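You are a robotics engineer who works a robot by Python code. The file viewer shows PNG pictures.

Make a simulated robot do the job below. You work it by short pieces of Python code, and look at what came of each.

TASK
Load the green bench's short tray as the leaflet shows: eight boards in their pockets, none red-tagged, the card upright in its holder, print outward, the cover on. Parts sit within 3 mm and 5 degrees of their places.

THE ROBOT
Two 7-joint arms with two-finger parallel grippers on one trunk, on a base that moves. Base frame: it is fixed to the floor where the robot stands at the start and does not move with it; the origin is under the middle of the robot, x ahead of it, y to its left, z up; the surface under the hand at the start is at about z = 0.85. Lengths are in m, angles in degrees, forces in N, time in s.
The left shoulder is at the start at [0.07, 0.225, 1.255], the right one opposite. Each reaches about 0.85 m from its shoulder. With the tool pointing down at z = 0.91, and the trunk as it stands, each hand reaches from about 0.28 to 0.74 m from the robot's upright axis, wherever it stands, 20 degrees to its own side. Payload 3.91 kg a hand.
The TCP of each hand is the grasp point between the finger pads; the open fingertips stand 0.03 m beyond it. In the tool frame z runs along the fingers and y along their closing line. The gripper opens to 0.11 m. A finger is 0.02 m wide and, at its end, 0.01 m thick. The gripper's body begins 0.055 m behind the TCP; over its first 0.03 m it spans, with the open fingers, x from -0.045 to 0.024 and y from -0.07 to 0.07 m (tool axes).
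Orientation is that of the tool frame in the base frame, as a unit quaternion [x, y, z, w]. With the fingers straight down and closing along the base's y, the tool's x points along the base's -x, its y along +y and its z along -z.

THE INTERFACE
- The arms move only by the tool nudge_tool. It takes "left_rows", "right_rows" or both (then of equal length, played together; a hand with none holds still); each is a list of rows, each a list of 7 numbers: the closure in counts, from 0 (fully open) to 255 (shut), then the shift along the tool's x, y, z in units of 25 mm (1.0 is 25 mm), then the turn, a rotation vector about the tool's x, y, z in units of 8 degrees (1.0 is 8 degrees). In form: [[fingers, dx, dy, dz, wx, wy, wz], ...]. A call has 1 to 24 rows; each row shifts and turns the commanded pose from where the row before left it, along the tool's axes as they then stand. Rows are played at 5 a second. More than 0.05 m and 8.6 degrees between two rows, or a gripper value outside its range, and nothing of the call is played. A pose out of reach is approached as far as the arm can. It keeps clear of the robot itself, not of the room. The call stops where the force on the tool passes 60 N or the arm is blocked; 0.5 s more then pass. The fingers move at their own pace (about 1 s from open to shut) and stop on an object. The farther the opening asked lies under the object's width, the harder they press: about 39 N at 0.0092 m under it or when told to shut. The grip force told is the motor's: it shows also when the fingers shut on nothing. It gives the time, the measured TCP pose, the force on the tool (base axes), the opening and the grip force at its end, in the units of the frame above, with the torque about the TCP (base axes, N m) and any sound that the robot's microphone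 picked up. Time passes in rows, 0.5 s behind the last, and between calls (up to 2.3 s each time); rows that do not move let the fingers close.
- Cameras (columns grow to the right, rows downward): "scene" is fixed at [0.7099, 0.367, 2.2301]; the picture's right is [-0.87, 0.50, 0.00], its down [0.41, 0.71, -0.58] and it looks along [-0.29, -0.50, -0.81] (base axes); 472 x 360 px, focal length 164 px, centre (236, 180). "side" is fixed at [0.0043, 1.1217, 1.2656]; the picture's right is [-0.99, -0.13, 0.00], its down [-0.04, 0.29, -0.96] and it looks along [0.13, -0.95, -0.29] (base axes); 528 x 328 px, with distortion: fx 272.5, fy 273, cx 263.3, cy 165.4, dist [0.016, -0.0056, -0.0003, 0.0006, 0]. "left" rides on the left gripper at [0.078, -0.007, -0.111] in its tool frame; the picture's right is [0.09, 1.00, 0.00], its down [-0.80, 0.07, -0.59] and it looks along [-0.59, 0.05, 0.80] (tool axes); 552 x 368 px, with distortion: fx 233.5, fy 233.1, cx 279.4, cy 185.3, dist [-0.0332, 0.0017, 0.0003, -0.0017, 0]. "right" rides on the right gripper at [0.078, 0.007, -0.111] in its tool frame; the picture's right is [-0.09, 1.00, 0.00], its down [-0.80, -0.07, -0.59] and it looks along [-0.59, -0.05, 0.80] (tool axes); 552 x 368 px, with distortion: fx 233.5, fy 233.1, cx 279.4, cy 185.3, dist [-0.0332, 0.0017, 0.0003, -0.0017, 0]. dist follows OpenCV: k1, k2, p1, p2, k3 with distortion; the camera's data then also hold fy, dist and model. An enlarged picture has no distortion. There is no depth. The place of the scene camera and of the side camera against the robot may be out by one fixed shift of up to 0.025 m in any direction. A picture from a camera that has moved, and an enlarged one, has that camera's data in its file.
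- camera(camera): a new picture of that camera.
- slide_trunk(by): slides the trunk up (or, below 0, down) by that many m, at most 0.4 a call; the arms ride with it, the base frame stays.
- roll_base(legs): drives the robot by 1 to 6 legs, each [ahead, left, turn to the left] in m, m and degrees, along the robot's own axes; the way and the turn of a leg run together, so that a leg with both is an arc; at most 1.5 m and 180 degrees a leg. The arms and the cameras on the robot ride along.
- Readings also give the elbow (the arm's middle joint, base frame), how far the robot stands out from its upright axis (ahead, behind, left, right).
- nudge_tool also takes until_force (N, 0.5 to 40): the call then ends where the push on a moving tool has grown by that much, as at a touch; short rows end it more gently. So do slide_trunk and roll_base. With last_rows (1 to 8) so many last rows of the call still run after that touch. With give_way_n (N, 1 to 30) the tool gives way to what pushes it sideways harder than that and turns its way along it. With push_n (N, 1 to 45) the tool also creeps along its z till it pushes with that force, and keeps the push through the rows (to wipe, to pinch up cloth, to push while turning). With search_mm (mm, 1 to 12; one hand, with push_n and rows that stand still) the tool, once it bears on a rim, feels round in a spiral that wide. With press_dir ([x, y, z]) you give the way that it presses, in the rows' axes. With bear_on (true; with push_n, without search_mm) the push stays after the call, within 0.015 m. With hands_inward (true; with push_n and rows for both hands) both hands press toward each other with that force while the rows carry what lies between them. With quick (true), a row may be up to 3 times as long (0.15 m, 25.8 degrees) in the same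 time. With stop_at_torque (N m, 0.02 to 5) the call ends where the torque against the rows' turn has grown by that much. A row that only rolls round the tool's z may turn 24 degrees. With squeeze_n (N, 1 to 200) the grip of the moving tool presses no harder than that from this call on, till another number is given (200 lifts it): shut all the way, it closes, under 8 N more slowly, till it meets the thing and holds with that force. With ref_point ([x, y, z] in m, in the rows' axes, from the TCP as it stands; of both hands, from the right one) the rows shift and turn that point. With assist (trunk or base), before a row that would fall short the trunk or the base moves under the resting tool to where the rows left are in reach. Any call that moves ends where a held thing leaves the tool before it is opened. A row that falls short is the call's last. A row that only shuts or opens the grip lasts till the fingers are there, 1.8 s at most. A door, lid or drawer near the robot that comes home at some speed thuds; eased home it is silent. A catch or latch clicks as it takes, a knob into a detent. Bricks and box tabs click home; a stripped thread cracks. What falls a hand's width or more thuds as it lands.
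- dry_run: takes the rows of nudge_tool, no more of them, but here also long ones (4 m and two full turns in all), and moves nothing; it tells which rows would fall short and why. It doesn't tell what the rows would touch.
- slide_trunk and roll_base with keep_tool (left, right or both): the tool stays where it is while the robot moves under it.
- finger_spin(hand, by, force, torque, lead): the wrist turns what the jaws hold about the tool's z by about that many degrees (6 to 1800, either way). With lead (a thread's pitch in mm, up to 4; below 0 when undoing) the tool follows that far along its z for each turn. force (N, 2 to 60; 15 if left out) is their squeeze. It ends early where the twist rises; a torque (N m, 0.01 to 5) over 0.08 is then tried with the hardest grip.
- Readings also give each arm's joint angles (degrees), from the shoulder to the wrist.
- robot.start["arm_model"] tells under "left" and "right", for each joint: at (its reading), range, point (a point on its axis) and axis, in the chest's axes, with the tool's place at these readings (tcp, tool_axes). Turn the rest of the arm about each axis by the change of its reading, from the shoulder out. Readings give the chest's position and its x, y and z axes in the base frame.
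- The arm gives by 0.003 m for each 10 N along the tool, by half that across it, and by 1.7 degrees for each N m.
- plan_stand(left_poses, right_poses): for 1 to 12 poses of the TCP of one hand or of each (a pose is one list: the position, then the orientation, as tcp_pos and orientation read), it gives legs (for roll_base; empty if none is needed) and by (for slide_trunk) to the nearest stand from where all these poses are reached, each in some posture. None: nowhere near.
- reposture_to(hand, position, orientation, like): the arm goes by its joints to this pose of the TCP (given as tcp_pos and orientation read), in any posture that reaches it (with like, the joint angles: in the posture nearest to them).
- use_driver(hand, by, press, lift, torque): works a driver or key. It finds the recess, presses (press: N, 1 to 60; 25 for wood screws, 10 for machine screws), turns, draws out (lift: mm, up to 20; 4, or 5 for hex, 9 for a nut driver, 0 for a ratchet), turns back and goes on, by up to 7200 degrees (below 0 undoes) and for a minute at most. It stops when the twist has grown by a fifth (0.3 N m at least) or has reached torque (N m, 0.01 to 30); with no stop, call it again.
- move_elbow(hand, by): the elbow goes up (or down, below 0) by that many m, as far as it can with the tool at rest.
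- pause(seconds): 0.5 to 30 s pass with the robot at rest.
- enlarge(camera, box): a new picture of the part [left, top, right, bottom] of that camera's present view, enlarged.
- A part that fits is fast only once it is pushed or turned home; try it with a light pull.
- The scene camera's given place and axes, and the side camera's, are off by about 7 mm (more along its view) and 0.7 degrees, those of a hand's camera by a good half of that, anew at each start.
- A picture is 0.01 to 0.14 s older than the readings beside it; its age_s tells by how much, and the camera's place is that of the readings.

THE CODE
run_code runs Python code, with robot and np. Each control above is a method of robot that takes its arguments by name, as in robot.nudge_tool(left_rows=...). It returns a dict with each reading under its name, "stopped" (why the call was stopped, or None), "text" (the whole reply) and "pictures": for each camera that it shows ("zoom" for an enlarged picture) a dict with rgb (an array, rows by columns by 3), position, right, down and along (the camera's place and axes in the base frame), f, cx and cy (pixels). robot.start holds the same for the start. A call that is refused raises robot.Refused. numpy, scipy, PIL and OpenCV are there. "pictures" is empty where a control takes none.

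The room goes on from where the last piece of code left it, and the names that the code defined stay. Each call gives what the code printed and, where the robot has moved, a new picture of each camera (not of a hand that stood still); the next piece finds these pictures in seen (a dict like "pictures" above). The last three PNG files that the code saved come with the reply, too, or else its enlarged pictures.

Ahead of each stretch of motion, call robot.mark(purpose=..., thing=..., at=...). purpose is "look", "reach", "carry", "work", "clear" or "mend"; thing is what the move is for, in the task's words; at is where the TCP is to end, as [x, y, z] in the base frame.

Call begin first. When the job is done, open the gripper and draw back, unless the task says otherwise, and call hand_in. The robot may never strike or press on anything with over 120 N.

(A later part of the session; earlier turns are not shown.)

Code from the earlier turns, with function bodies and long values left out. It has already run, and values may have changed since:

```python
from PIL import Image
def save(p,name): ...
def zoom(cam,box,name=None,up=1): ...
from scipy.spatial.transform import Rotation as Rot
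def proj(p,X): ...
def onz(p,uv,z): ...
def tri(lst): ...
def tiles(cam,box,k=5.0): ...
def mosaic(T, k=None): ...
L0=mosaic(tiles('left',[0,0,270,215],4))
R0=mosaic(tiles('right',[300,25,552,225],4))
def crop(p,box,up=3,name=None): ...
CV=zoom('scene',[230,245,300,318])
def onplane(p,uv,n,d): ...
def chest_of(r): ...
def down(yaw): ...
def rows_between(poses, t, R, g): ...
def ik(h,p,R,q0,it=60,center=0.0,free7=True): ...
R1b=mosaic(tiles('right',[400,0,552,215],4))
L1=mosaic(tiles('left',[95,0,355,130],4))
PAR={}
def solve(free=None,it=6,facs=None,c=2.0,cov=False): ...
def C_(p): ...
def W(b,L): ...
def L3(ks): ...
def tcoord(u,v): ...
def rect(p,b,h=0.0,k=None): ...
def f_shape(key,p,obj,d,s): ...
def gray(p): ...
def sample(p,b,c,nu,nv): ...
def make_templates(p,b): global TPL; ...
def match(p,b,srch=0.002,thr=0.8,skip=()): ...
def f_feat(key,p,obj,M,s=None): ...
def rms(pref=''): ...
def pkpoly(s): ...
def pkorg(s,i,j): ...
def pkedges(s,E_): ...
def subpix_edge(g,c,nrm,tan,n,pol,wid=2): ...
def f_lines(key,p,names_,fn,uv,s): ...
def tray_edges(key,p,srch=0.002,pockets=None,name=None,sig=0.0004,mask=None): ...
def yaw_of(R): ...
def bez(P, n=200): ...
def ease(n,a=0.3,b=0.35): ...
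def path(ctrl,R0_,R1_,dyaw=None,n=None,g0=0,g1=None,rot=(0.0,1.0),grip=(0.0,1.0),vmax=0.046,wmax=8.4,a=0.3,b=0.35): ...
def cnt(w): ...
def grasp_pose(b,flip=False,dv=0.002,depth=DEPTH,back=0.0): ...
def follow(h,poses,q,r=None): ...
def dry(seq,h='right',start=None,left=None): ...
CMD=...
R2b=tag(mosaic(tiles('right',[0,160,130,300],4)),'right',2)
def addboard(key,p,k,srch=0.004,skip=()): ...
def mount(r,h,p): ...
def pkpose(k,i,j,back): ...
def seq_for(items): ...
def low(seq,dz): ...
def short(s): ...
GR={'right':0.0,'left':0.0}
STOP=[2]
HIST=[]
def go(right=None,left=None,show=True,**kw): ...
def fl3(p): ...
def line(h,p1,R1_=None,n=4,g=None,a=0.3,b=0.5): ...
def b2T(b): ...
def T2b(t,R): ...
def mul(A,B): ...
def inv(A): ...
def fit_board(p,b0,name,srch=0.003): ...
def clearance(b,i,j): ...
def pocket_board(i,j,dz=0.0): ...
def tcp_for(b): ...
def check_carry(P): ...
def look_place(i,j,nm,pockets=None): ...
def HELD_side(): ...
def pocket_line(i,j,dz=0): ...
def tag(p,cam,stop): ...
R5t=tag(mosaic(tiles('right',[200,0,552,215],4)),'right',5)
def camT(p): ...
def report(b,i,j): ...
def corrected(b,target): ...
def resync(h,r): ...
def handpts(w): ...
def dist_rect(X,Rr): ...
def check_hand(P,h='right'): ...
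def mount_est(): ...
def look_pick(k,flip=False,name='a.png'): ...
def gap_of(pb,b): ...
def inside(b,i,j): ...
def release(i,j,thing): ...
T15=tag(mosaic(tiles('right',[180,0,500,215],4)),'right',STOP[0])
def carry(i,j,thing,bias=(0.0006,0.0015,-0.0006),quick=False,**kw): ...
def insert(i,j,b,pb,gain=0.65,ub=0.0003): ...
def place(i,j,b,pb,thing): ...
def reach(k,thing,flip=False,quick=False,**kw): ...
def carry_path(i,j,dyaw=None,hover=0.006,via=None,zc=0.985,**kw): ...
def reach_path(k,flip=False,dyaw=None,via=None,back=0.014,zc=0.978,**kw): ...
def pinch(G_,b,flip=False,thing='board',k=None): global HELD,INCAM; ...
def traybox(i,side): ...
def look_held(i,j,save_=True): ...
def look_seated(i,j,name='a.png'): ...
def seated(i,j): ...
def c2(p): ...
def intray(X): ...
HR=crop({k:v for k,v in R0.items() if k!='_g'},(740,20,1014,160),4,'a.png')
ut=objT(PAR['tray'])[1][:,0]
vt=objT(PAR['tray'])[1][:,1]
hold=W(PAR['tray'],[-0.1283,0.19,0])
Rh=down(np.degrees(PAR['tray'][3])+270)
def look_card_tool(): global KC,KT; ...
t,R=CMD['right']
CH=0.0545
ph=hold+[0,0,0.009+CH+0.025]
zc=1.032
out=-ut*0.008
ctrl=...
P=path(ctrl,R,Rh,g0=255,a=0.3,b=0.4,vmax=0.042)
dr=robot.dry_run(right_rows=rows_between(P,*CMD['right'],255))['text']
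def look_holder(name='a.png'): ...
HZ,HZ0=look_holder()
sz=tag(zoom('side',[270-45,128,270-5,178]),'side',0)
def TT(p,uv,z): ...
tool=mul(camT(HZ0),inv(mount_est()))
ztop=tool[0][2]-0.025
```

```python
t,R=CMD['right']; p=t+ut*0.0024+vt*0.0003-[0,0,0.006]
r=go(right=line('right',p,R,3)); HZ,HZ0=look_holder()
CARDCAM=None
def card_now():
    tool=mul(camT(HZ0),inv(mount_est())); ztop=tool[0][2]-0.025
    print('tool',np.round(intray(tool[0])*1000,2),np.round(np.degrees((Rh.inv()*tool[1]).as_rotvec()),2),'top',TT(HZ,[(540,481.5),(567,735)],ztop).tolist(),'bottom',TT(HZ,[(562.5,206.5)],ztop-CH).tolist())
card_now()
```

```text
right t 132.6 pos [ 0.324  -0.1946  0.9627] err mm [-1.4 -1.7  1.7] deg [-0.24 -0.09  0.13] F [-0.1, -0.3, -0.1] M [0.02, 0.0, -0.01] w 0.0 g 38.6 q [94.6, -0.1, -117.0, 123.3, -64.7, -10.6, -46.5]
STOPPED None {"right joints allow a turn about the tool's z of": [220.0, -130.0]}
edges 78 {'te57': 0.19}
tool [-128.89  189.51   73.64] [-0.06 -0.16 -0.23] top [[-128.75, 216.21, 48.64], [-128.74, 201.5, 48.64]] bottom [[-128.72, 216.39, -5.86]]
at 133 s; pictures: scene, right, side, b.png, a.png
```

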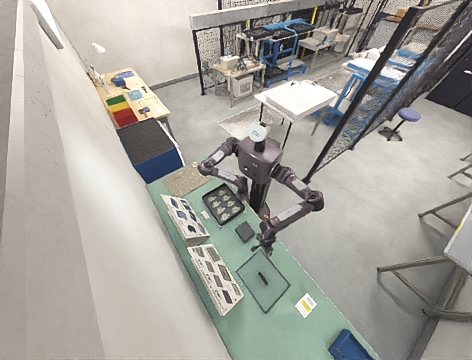

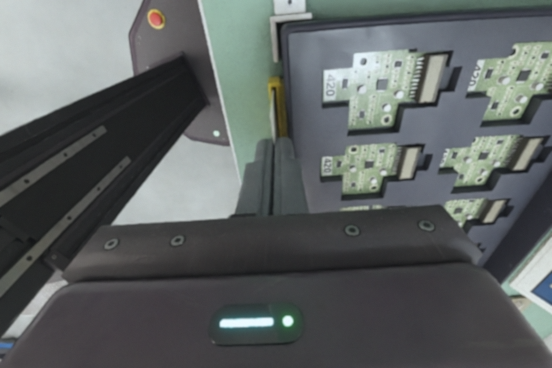

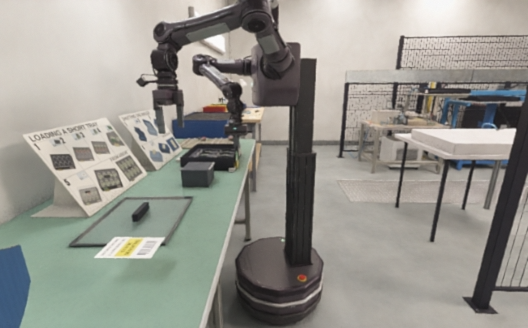

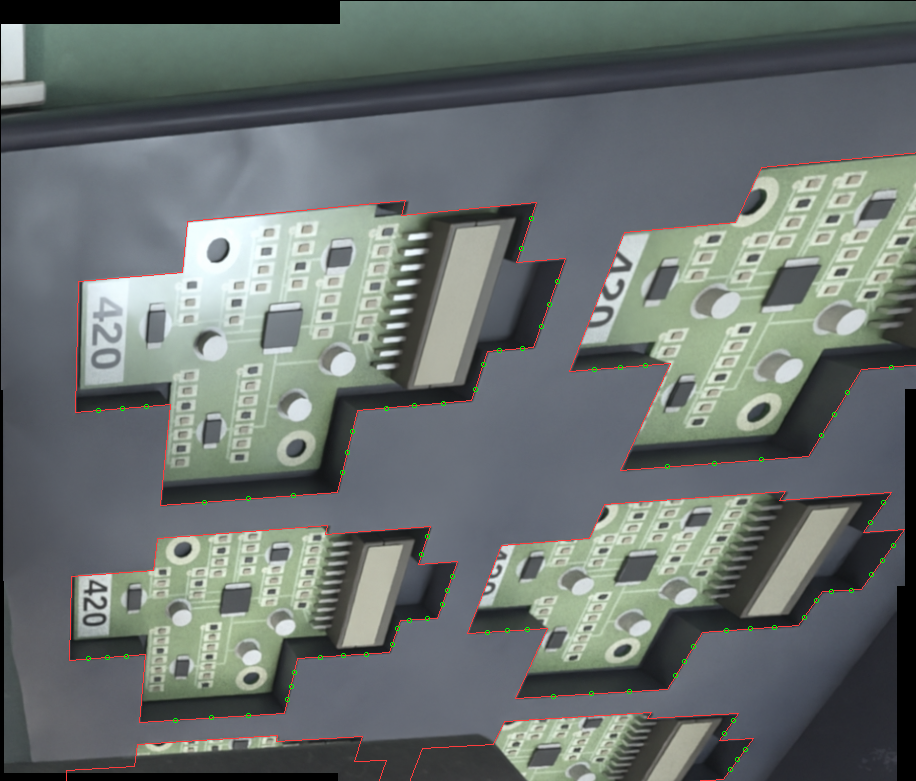

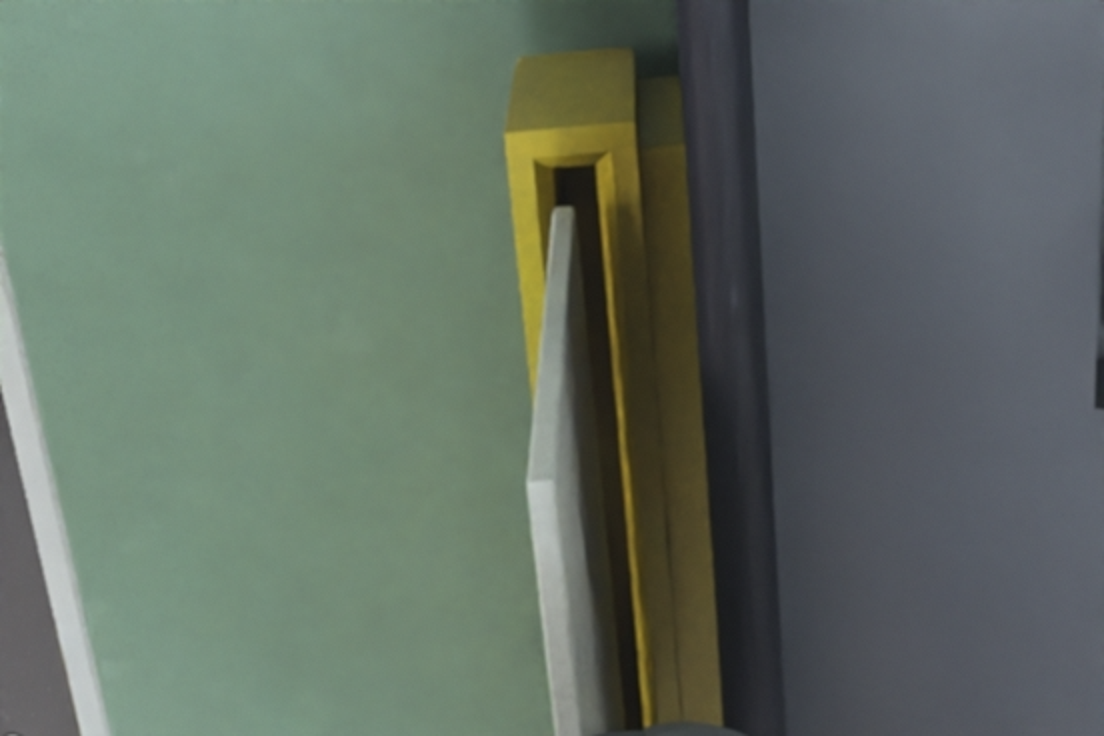

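```python
t,R=CMD['right']; p=t+ut*0.0005+vt*0.0006
P=[(p-[0,0,d],R,255) for d in (0.0008,0.0035,0.0065,0.0095,0.0115)]
r=go(right=P,until_force=3.5)
if r['stopped']: CMD['right']=(np.r_[p[:2],r['right_tcp_pos'][2]-0.001],R)
HZ,HZ0=look_holder(); card_now()
sz=tag(zoom('side',[225,140,265,172]),'side',0); crop(sz,(0,0,528,328),2,'c.png')
```

```text
right t 134.1 pos [ 0.3242 -0.1934  0.949 ] err mm [-1.7 -1.2 -0.5] deg [-0.24 -0.09  0.29] F [0.4, 0.0, -0.6] M [0.01, -0.02, -0.02] w 0.0 g 39.1 q [93.3, -0.5, -118.6, 121.8, -63.6, -11.9, -47.8]
STOPPED None {"right joints allow a turn about the tool's z of": [220.0, -130.0]}
edges 69 {'te58': 0.17}
tool [-127.67  190.18   61.74] [-0.05 -0.19 -0.25] top [[-127.54, 216.87, 36.74], [-127.53, 202.16, 36.74]] bottom [[-127.51, 217.03, -17.76]]
at 134 s; pictures: scene, right, side, b.png, a.png, c.png
```

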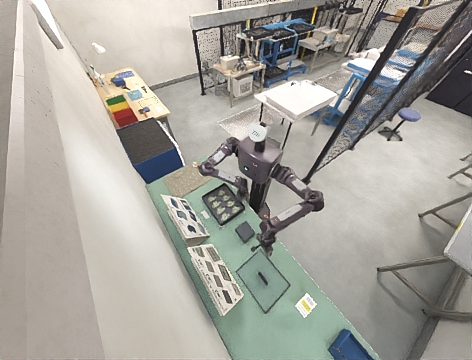

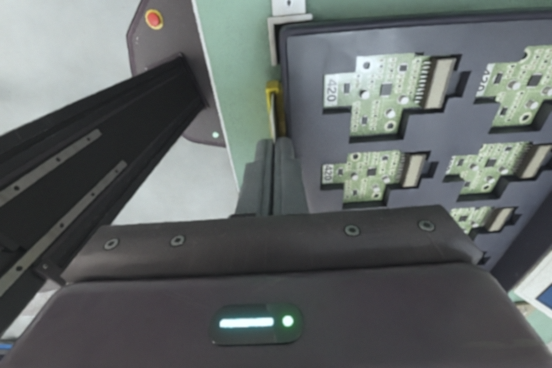

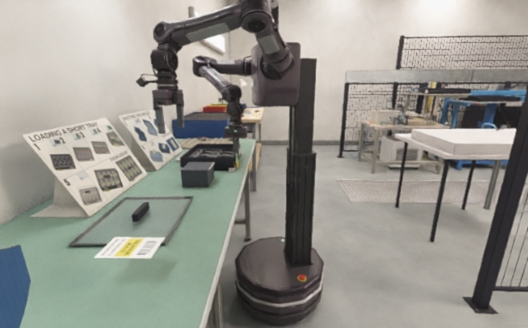

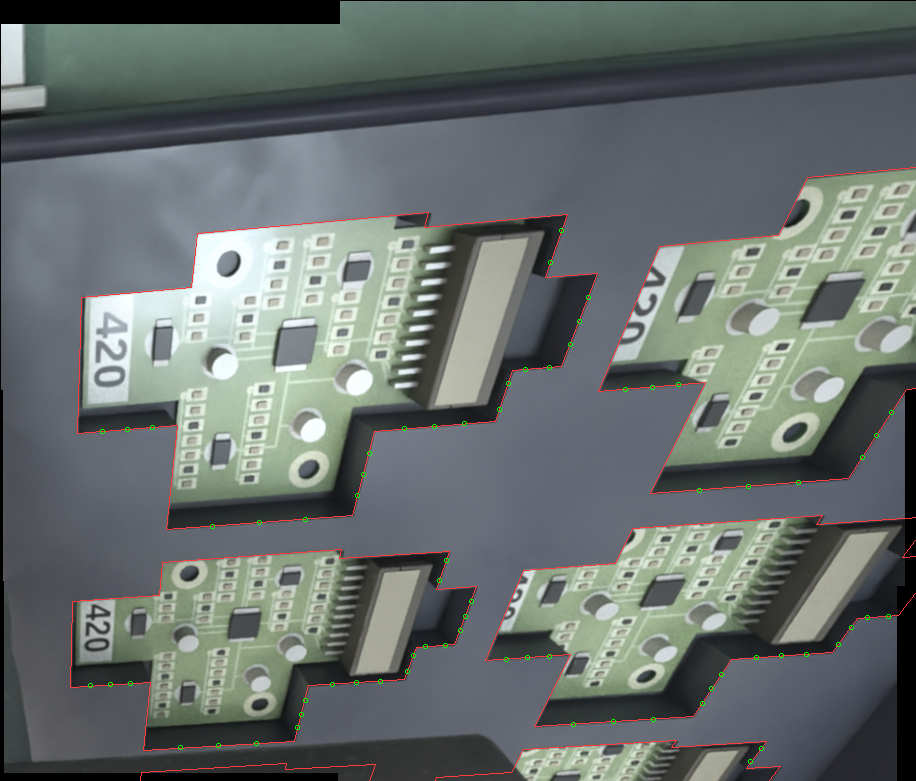

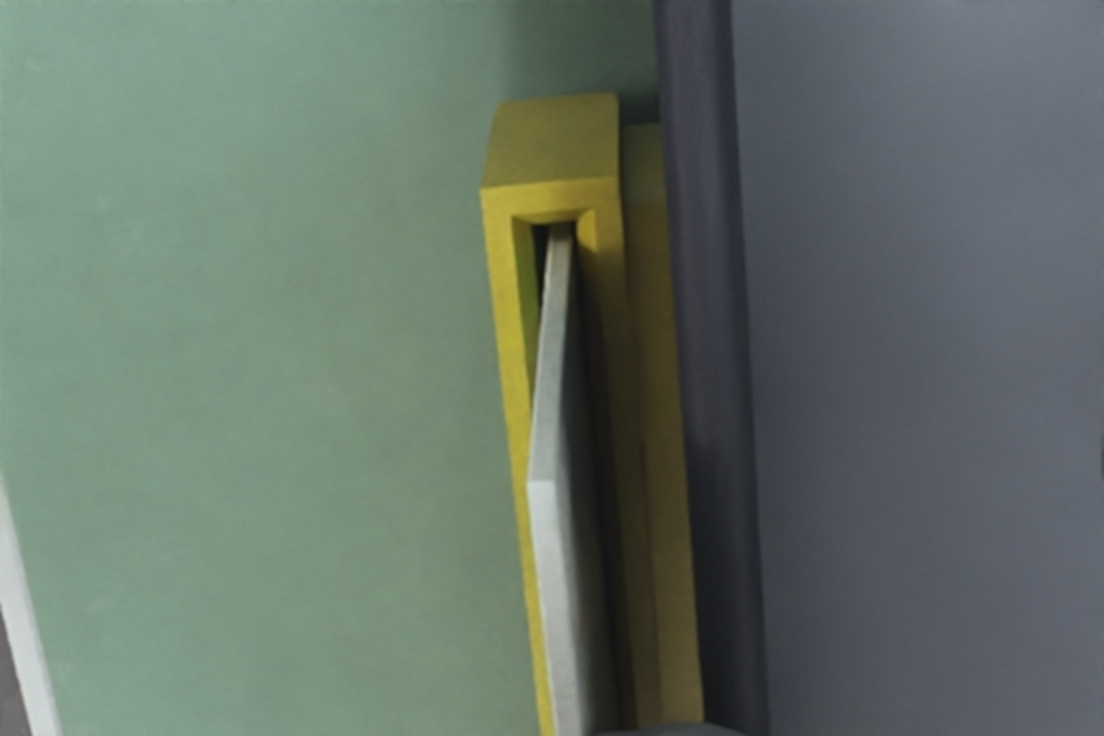

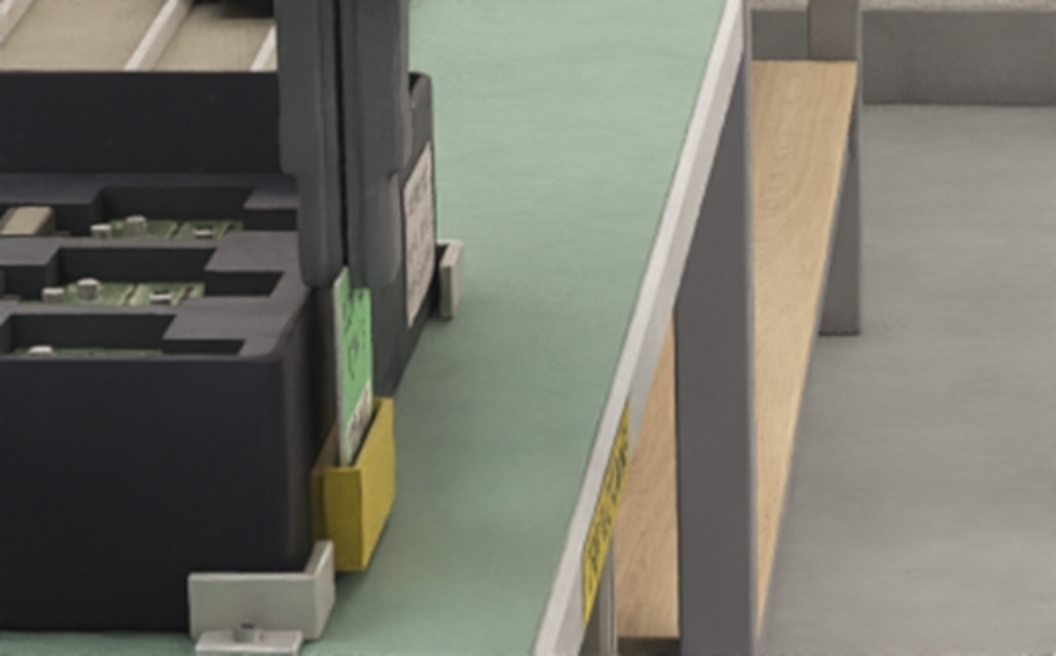

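```python
t,R=CMD['right']; robot.mark(purpose='clear',thing='card',at=fl3(t))
r=go(right=[(t,R,cnt(0.012))])
HZ,HZ0=look_holder()
sz=tag(zoom('side',[225,140,265,172]),'side',0); SZ2=C_(crop(sz,(0,0,528,328),2,'c.png'))
```

```text
right t 134.8 pos [ 0.3256 -0.1935  0.9491] err mm [-0.3 -1.3 -0.4] deg [-0.4  -0.1   0.13] F [0.3, 0.7, 0.3] M [-0.01, 0.0, -0.02] w 0.0122 g 0.1 q [93.3, -0.5, -118.7, 121.6, -63.6, -11.7, -48.0]
STOPPED None {'left_mean force': [-0.07, 0.13, 0.12], 'right_mean force': [-0.25, -0.19, 0.02], "right joints allow a turn about the tool's z of": [220.0, -130.0]}
edges 69 {'te59': 0.15}
at 135 s; pictures: scene, right, side, b.png, a.png, c.png
```

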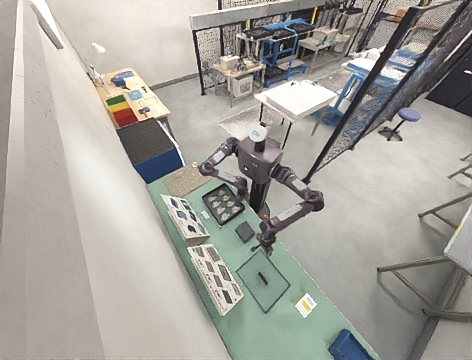

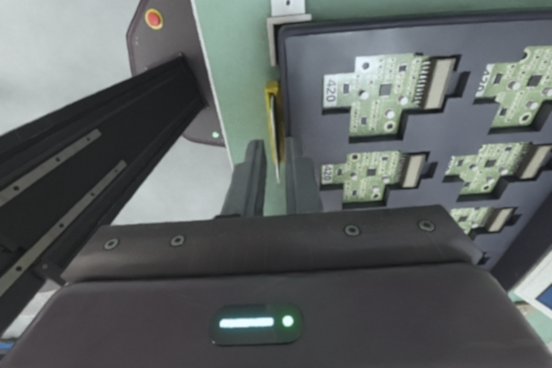

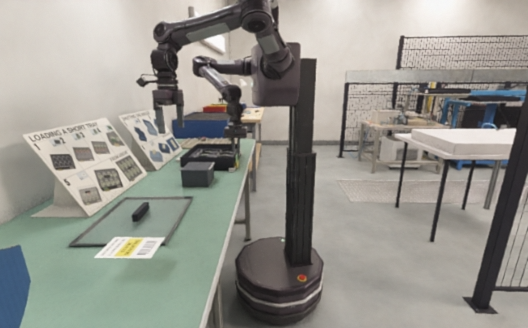

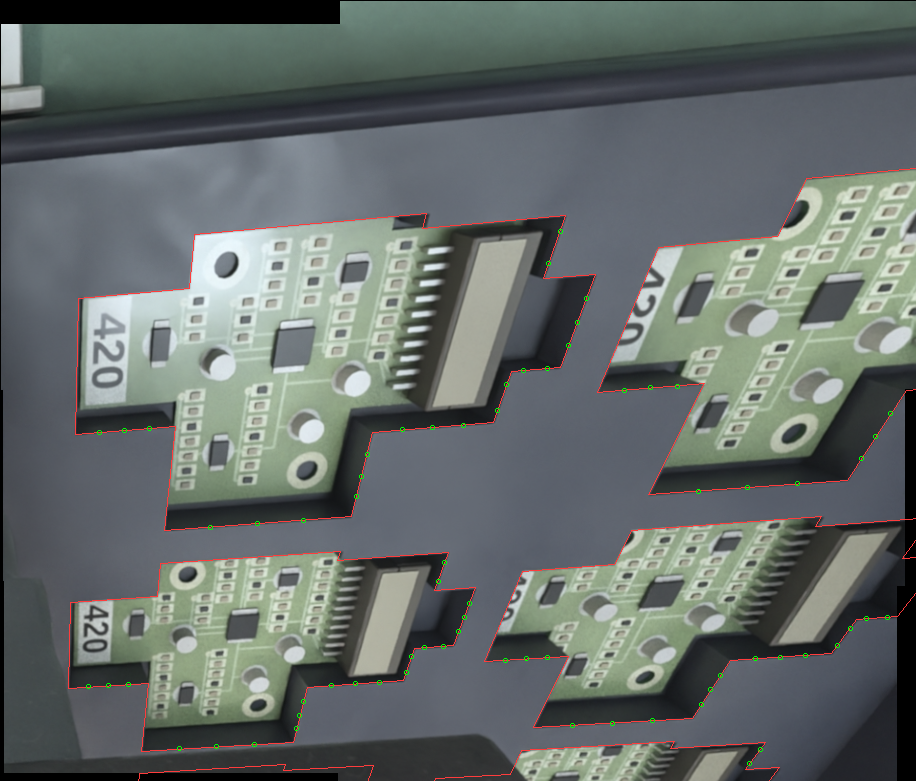

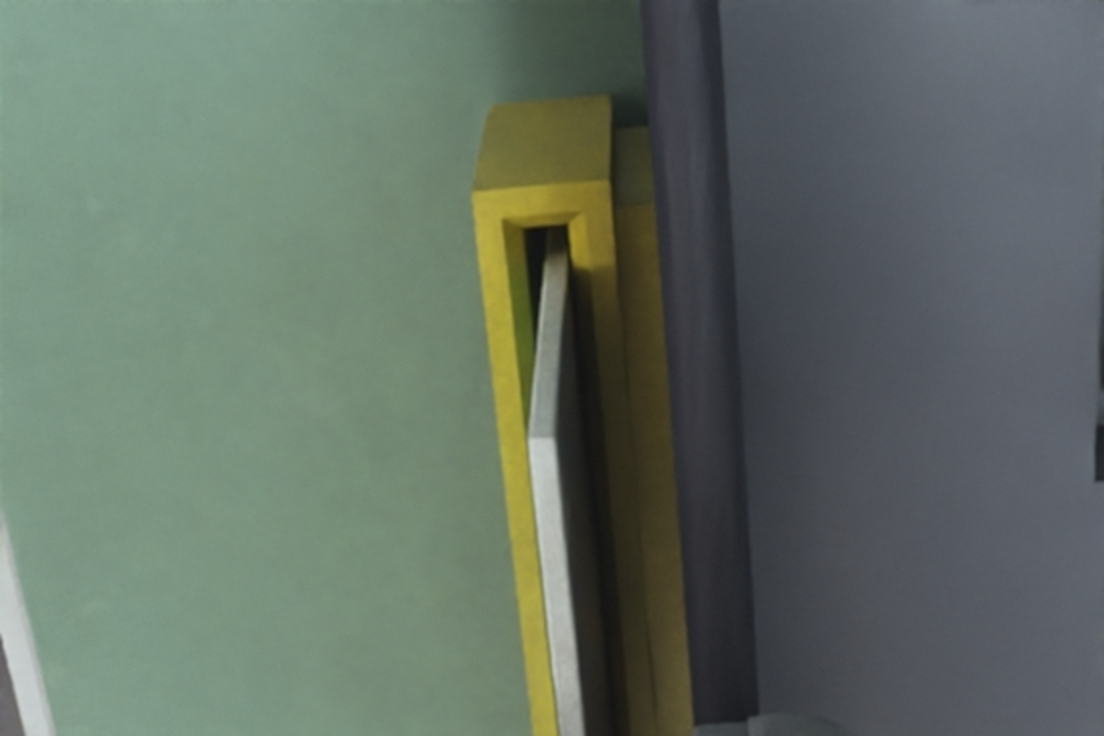

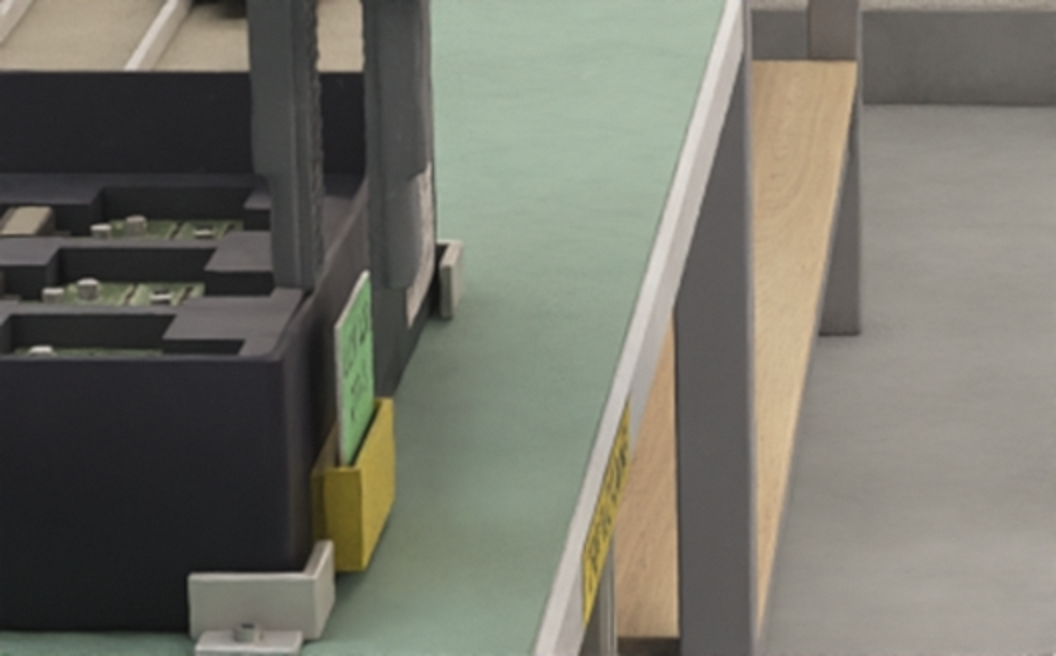

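```python
print(TT(HZ,[(541,438)],0.911))
LC=tag(mosaic(tiles('left',[30,0,310,140],4)),'left','w'); save(LC,'a.png')
s1=tag(zoom('side',[60,222,104,252]),'side',0); S1c=crop(s1,(0,0,528,328),2,'b.png')
s2=tag(zoom('side',[120,185,200,235]),'side',0); S2c=crop(s2,(0,0,528,328),2,'c.png')
```

```text
[[-127.46  215.01   23.71]]
at 135 s; pictures: a.png, b.png, c.png
```

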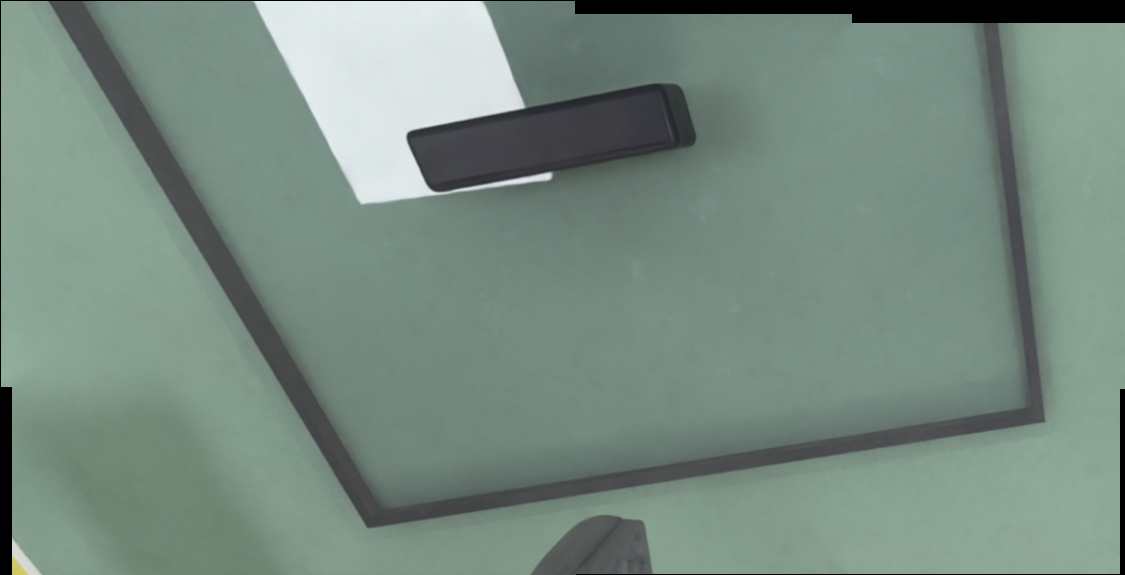

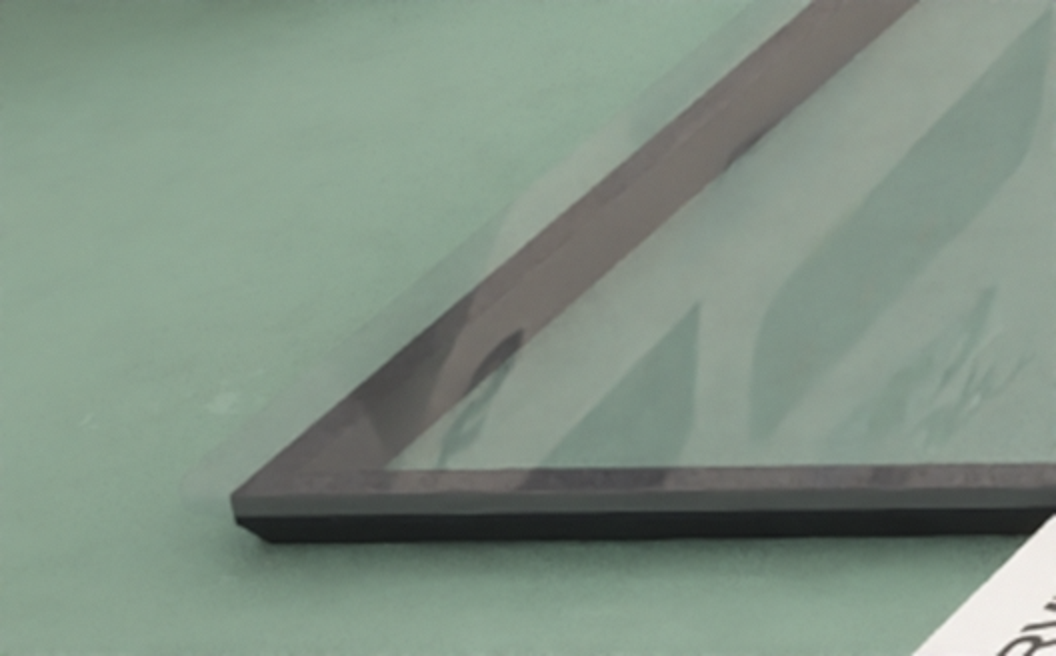

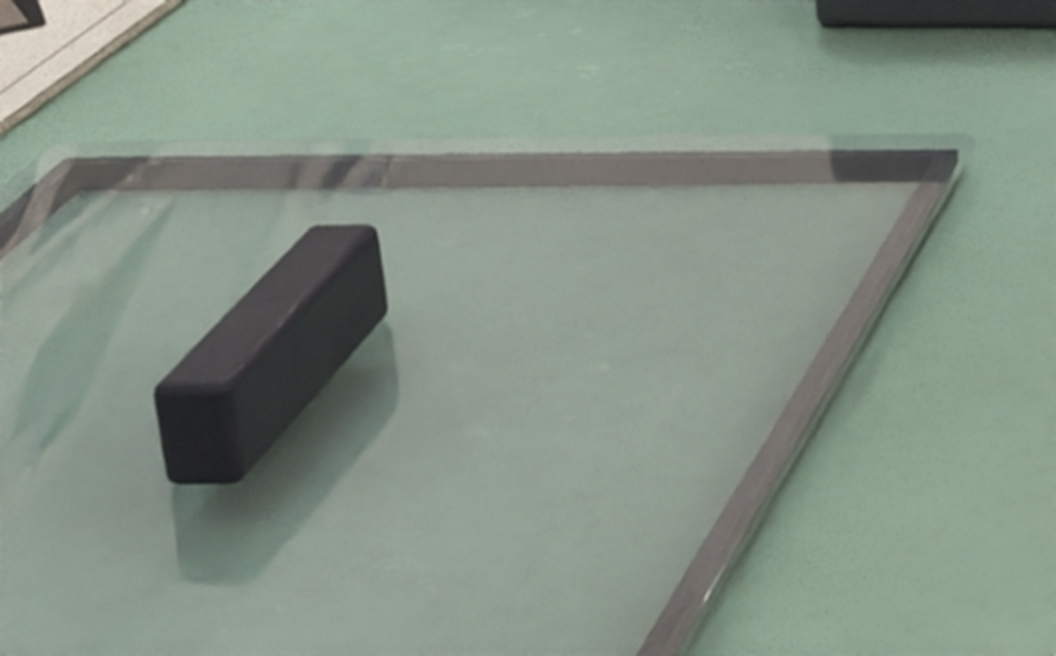

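```python
HRc=C_(HR)
Xb,res=tri([(HRc,(930,103)),(HZ,(495,105))]); print('bottom +y',np.round(intray(Xb)*1000,1),Xb[2],res)
Xm=onz(HRc,np.array([120,270.]),Xb[2]); print('bottom -y',np.round(intray(Xm)*1000,1))
Xt=onplane(HRc,(357,296),vt,Xm@vt); print('top -y',np.round(intray(Xt)*1000,1),Xt[2])
Xt2=onplane(HZ,(472,192),vt,Xb@vt); print('top +y',np.round(intray(Xt2)*1000,1),Xt2[2])
import glob,os
fs=sorted(glob.glob('*_zoom.png'),key=lambda s:int(s.split('_')[0])); print(fs[-45:])
sizes=[(f,Image.open(f).size) for f in fs[-45:] if Image.open(f).size==(528,328)]; print(sizes)
```

```text
bottom +y [-132.2  220.9  -33.2] 0.8540451881158709 [0.0002 0.0002]
bottom -y [-132.6  157.   -33.2]
top -y [-132.3  157.    -8.2] 0.8790860194128081
top +y [-132.4  220.9   -8.6] 0.8786939434239975
[]
[]
at 135 s; pictures: none, as the robot has not moved
```

```python
z=tag(zoom('right',[230,135,322,196]),'right',STOP[0]); FZ=C_(crop(z,(0,0,552,368),2,'a.png'))
s=tag(zoom('side',[228,150,250,170]),'side',0); SZ3=crop(s,(0,0,528,328),2,'b.png'); print(SZ3['f'])
l=tag(zoom('side',[100,184,116,194]),'side',0); LZ=crop(l,(0,0,528,328),2,'c.png')
```

```text
8705.6
at 135 s; pictures: a.png, b.png, c.png
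```

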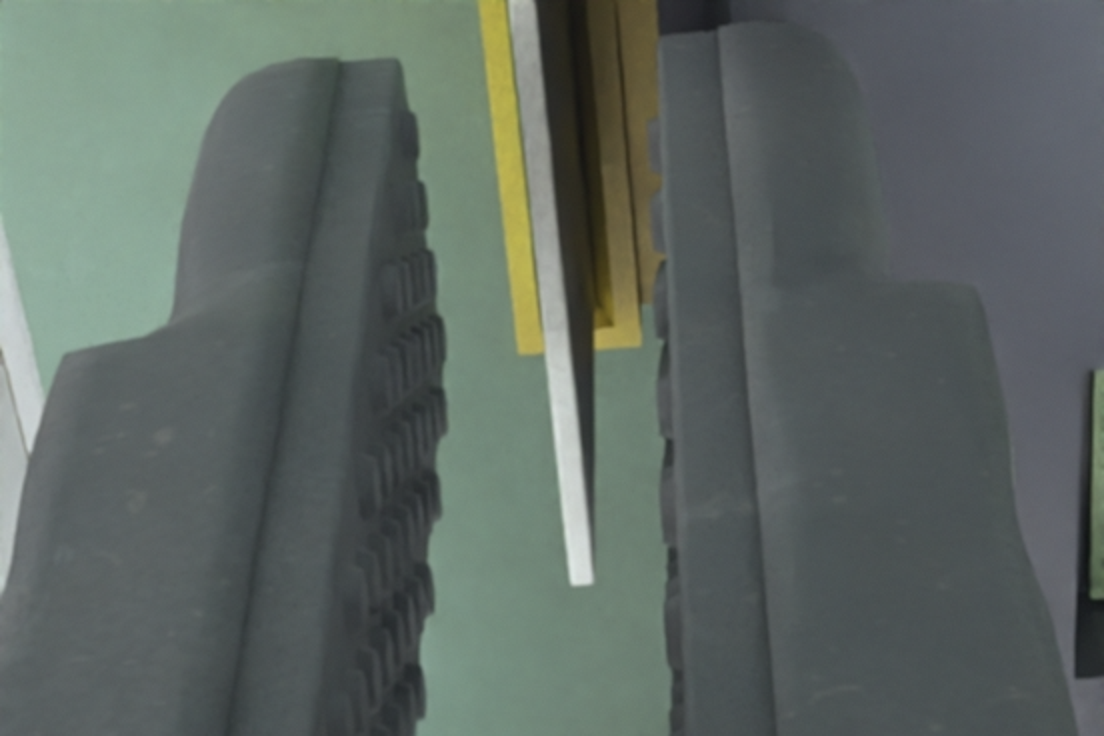

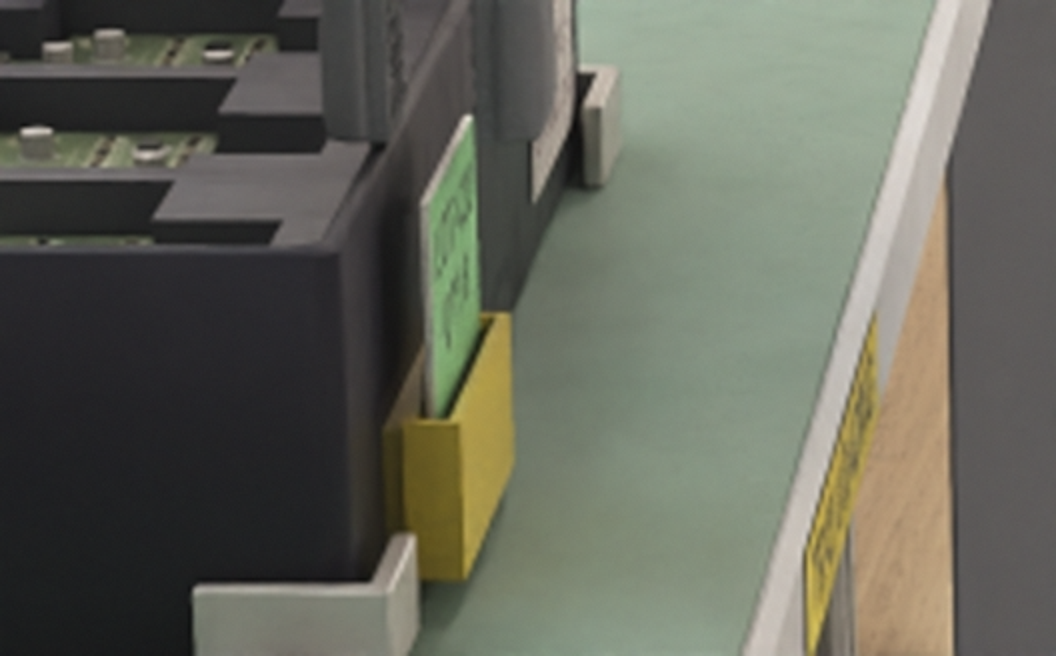

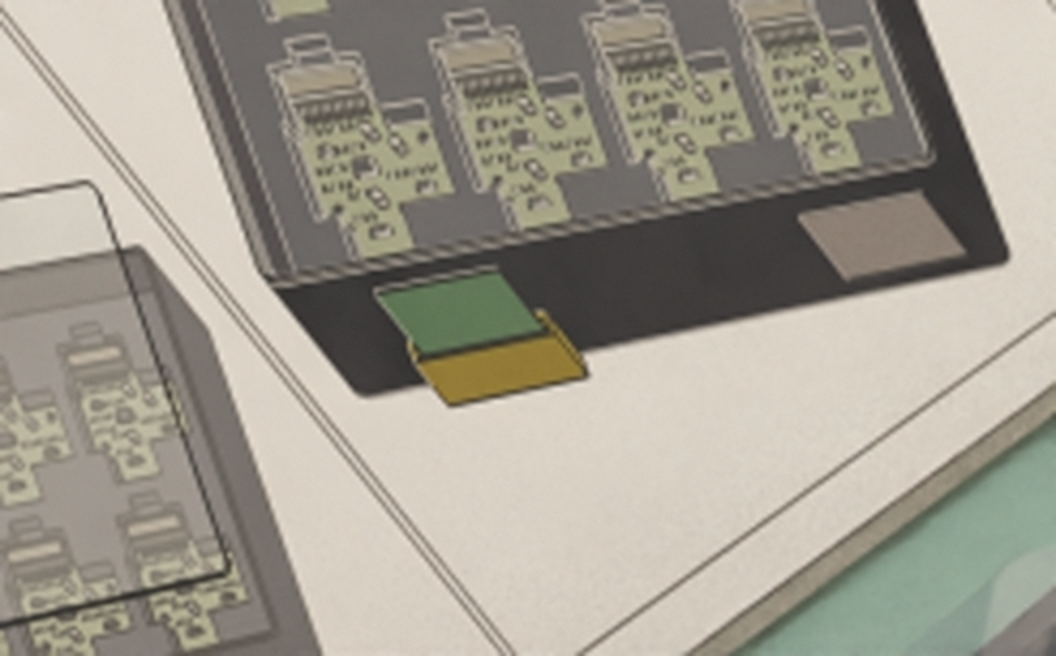

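```python
for z_ in (0.911,0.912,0.913): print(z_,TT(HZ,[(541,438)],z_)[0],TT(FZ,[(582,584)],z_)[0])
print('holder -y top',TT(FZ,[(518,355),(642,346)],0.879))
def wall_scan(p,axis,d0,sgn,rng_,z=0.0):
    pc=C_(p); g=gray(p); out=[]
    for s in rng_:
        L=np.array([d0,s,z]) if axis==0 else np.array([s,d0,z]); e=np.eye(3)[axis]*sgn; tdir=np.eye(3)[1-axis]
        X=W(PAR['tray'],L)
        if (X-pc['position'])@pc['along']<0.05: continue
        c=proj(pc,X); tan=proj(pc,W(PAR['tray'],L+tdir*0.002))-c; tan/=np.linalg.norm(tan); nrm=np.array([-tan[1],tan[0]]); dn=(proj(pc,W(PAR['tray'],L+e*0.001))-c)@nrm
        if dn<0: nrm=-nrm; dn=-dn
        o=subpix_edge(g,c,nrm,tan,max(6,5*dn),-1)
        if o is None or o[1]<12: continue
        out.append(intray(onz(pc,o[0],PAR['tray'][2]+z))[axis]*1000)
    return np.round(np.median(out),2) if out else None,len(out),np.round(np.std(out),2) if out else None
vs=np.arange(-0.04,0.245,0.01); us=np.arange(-0.1,0.125,0.01)
for nm,p in (('L0',L0),('R0',R0),('L1',L1),('R1b',R1b),('T15',T15),('R5t',R5t),('R2b',R2b)):
    print(nm,'far',wall_scan(p,0,0.134,1,vs),'near',wall_scan(p,0,-0.116,-1,vs),'left',wall_scan(p,1,0.255,1,us),'right',wall_scan(p,1,-0.055,-1,us))
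S1c_=C_(S1c); S2c_=C_(S2c); LCc=C_(LC); CVc=C_(CV)
for nm,l in {'lip near -y':[(LCc,(1044,421)),(S2c_,(958,151)),(CVc,(214,20))],'lip near +y':[(LCc,(367,527)),(CVc,(364,199))],'lip far +y':[(S1c_,(231,495)),(CVc,(239,338))],'lip far -y':[(S2c_,(66,158)),(CVc,(92,131))],
 'handle near+y':[(LCc,(434,192)),(S2c_,(234,388))],'handle far+y':[(LCc,(406,133)),(S2c_,(155,388))],'handle near-y':[(LCc,(678,148)),(S2c_,(376,226))],'handle far-y':[(LCc,(664,84)),(S2c_,(313,226))],'handle foot':[(LCc,(697,143)),(S2c_,(388,312))]}.items():
    X,res=tri(l); print(nm,X,np.round(res*1000,1))
```

```text
0.911 [-127.46  215.01   23.71] [-127.51  158.25   23.71]
0.912 [-127.39  215.35   24.71] [-127.45  158.98   24.71]
0.913 [-127.33  215.69   25.71] [-127.38  159.71   25.71]
holder -y top [[-132.57  156.47   -8.29]
 [-123.3   156.49   -8.29]]
L0 far (np.float64(135.78), 21, np.float64(0.08)) near (None, 0, None) left (np.float64(251.83), 19, np.float64(0.1)) right (np.float64(-56.96), 22, np.float64(0.06))
R0 far (np.float64(135.66), 11, np.float64(1.04)) near (np.float64(-118.01), 6, np.float64(2.0)) left (np.float64(254.87), 14, np.float64(0.06)) right (np.float64(-52.71), 16, np.float64(0.16))
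L1 far (np.float64(135.7), 29, np.float64(0.1)) near (None, 0, None) left (np.float64(254.78), 15, np.float64(0.1)) right (np.float64(-56.88), 5, np.float64(0.03))
R1b far (np.float64(135.68), 19, np.float64(0.04)) near (None, 0, None) left (None, 0, None) right (None, 0, None)
T15 far (np.float64(135.73), 8, np.float64(0.04)) near (np.float64(-115.82), 8, np.float64(0.01)) left (np.float64(254.84), 19, np.float64(0.06)) right (None, 0, None)
R5t far (np.float64(135.8), 8, np.float64(0.72)) near (None, 0, None) left (np.float64(254.72), 16, np.float64(0.04)) right (None, 0, None)
R2b far (None, 0, None) near (np.float64(-115.95), 11, np.float64(0.23)) left (None, 0, None) right (np.float64(-53.73), 1, np.float64(0.0))
lip near -y [0.3973 0.2168 0.859 ] [1.9 1.3 1.9]
lip near +y [0.3494 0.5227 0.8551] [0.7 0.7]
lip far +y [0.5958 0.5584 0.8618] [1.8 1.8]
lip far -y [0.642  0.2553 0.8611] [0.7 0.7]
handle near+y [0.4831 0.4274 0.8865] [0.8 0.8]
handle far+y [0.4999 0.4303 0.887 ] [1.1 1.1]
handle near-y [0.4962 0.3421 0.8872] [1.5 1.5]
handle far-y [0.513  0.3429 0.8866] [1.2 1.2]
handle foot [0.4966 0.3417 0.8636] [1.4 1.4]
at 135 s; pictures: none, as the robot has not moved
```

```python
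CMD['left']=(CMD['left'][0]+[0,0,-0.002],CMD['left'][1])
hc=np.array([0.4975,0.3868,0.8868]); cyaw2=8.9; Rcov=down(270+cyaw2); pcov=np.r_[hc[:2],0.899]
TC=W(PAR['tray'],[0.00993,0.09895,0]); Rtr=down(270+np.degrees(PAR['tray'][3])); print(TC)
tL,RL=CMD['left']; tR,RR=CMD['right']; ph=pcov+[0,0,0.04]
PL=path([tL,tL*0.3+ph*0.7+[0,0,0.04],ph+[0,0,0.04],ph],RL,Rcov,dyaw=104,g0=0,g1=cnt(0.04),grip=(0.1,0.6),rot=(0.0,0.9),a=0.25,b=0.3,n=18)
park=np.array([0.40,-0.60,1.05])
PR=path([tR,tR+[0,0,0.04],tR+[0.02,-0.03,0.085],[0.39,-0.45,1.05],park],RR,RR,g0=GR['right'],g1=0,grip=(0.25,0.7),a=0.25,b=0.3,n=18)
print(max(np.linalg.norm(r_[4:]) for r_ in rows_between(PL,tL,RL,0))*8,check_hand(PL,'left'))
fut=[(pcov,Rcov,255),(pcov+[0,0,0.10],Rcov,255),(np.r_[TC[:2],1.0],Rtr,255),(np.r_[TC[:2],0.958],Rtr,255)]
print(robot.dry_run(left_rows=rows_between(PL+fut,tL,RL,0),right_rows=rows_between(PR+[PR[-1]]*4,tR,RR,0))['text'])
cp,cR=chest_of(HIST[-1])
for dz in (0,0.04,0.08):
    q,e,pts=ik('left',cR.T@(pcov-cp+[0,0,dz]),Rot.from_matrix(cR.T)*Rcov,[90,40,-125,50,-65,25,-10],it=50,center=20); print(dz,np.round(q),e)
```

```text
[ 0.4701 -0.2695  0.8873]
7.467433205166529 leaflet 0.130 rim 0.342
left hand would fall short: row 21, 22 (row 21: the arm would meet the other arm; short by 0.01 m and 0.0 degrees; the last pose is in reach with the trunk moved by 0.05 m; with assist the robot looks for a place from which the rows are in reach)
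right hand would fall short: row 7, 8, 9, 10, 11, 12, 13, 14, 15, 16, 17, 18, 19, 20, 21, 22 (row 7: joint 4, 5 at its end (1 is at the shoulder); short by 0.026 m and 0.0 degrees; the last pose is in reach with the trunk moved by 0.05 m; with assist the robot looks for a place from which the rows are in reach)
0 [  75.   26. -139.   13.  -53.   46.   -0.] 3.4435555995518807e-16
0.04 [  81.   30. -128.   19.  -64.   36.  -11.] 7.966672241462854e-16
0.08 [  88.   35. -126.   29.  -69.   31.  -11.] 1.7464751962042458e-16
at 135 s; pictures: scene, side
```

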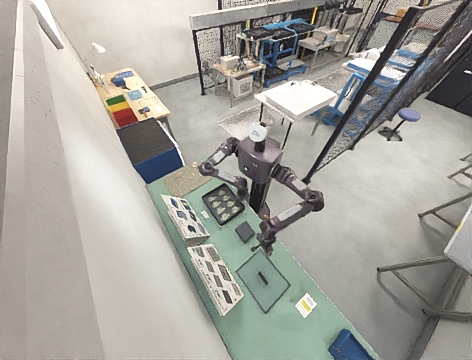

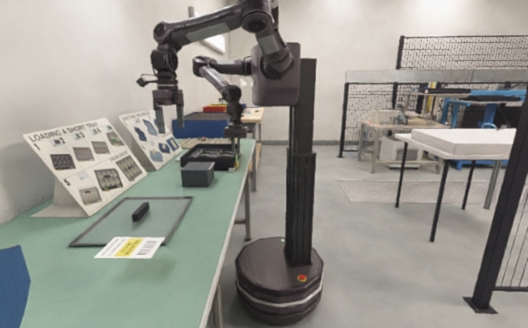

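```python
ph=pcov+[0,0,0.035+0.08]
PL=path([tL,tL*0.4+ph*0.6+[0,0,0.02],ph+[0,0,0.03],ph],RL,Rcov,dyaw=104,g0=0,g1=cnt(0.04),grip=(0.1,0.6),rot=(0.0,0.95),a=0.25,b=0.3,n=17)
park=np.array([0.57,-0.63,1.055])
PR=path([tR,tR+[0,0,0.04],tR+[0.06,-0.02,0.07],[0.53,-0.38,1.04],park],RR,RR,g0=GR['right'],g1=0,grip=(0.25,0.7),a=0.25,b=0.3,n=17)
print(max(np.linalg.norm(r_[4:]) for r_ in rows_between(PL,tL,RL,0))*8,max(np.linalg.norm(r_[1:4]) for r_ in rows_between(PR,tR,RR,0))*25,check_hand(PL,'left'),check_hand(PR[2:]))
up=np.array([0,0,0.08])
fut=[(pcov+up,Rcov,255),(pcov+[0,0,0.09]+up,Rcov,255),(np.r_[TC[:2],0.995]+up,Rtr,255),(np.r_[TC[:2],0.958]+up,Rtr,255)]
dr=robot.dry_run(left_rows=rows_between(PL+fut,tL,RL,0),right_rows=rows_between(PR+[PR[-1]]*4,tR,RR,0))['text']; print(dr)
```

```text
7.490552193417824 40.60539792327395 leaflet 0.166 rim 0.342 leaflet 0.199 rim 0.004
right hand would fall short: row 13, 14, 15, 16, 17, 18, 19, 20, 21 (row 13: joint 3, 5 at its end (1 is at the shoulder); short by 0.035 m and 0.0 degrees; another posture of the arm reaches the last pose; with assist the robot looks for a place from which the rows are in reach)
at 135 s; pictures: scene, side
```

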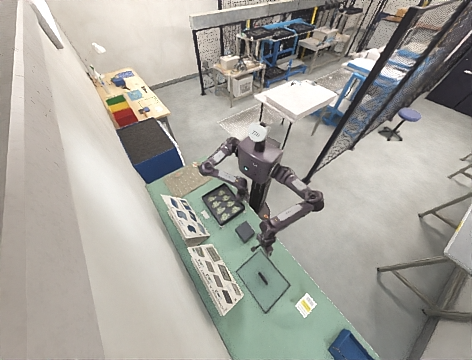

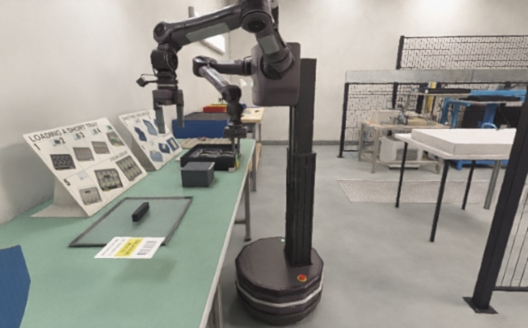

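```python
DT=0.06; up=np.array([0,0,DT]); ph=pcov+[0,0,0.035]+up
PL=path([tL,tL*0.4+ph*0.6+[0,0,0.02],ph+[0,0,0.035],ph],RL,Rcov,dyaw=104,g0=0,g1=cnt(0.04),grip=(0.1,0.6),rot=(0.0,0.95),a=0.25,b=0.3,n=17)
park=np.array([0.62,-0.62,1.025])
PR=path([tR,tR+[0,0,0.04],tR+[0.06,-0.02,0.06],[0.55,-0.38,1.02],park],RR,RR,g0=GR['right'],g1=0,grip=(0.25,0.7),a=0.25,b=0.3,n=17)
fut=[(pcov+up,Rcov,255),(pcov+[0,0,0.09]+up,Rcov,255),(np.r_[TC[:2],0.995]+up,Rtr,255),(np.r_[TC[:2],0.958]+up,Rtr,255)]
dr=robot.dry_run(left_rows=rows_between(PL+fut,tL,RL,0),right_rows=rows_between(PR+[PR[-1]]*4,tR,RR,0))['text']; print(dr,check_hand(PL,'left'),check_hand(PR))
if dr.startswith('every'):
    robot.mark(purpose='reach',thing='cover',at=fl3(pcov))
    r=go(right=PR,left=PL)
    LC2=tag(mosaic(tiles('left',[40,0,520,215],2.4)),'left',STOP[0]); save(LC2,'a.png')
```

```text
every row is in reach leaflet 0.157 rim 0.342 leaflet 0.151 rim 0.004
right t 140.2 pos [ 0.6209 -0.6203  1.0239] err mm [ 0.9 -0.3 -1.1] deg [0.23 0.26 0.45] F [0.4, -0.3, 0.3] M [0.02, 0.02, 0.01] w 0.1098 g 0.0 q [118.0, 92.1, -125.3, 101.6, -82.8, -2.2, -156.9]
left t 140.2 pos [0.4959 0.3855 0.9927] err mm [-1.6 -1.3 -1.3] deg [-0.66  0.11  0.27] F [0.1, 0.4, -0.2] M [-0.01, -0.02, -0.04] w 0.0398 g 0.1 q [91.3, 37.2, -128.0, 32.6, -68.6, 31.8, -9.6]
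STOPPED None {"left joints allow a turn about the tool's z of": [170.0, -200.0], "right joints allow a turn about the tool's z of": [320.0, -10.0]}
at 140 s; pictures: scene, right, left, side, a.png
```

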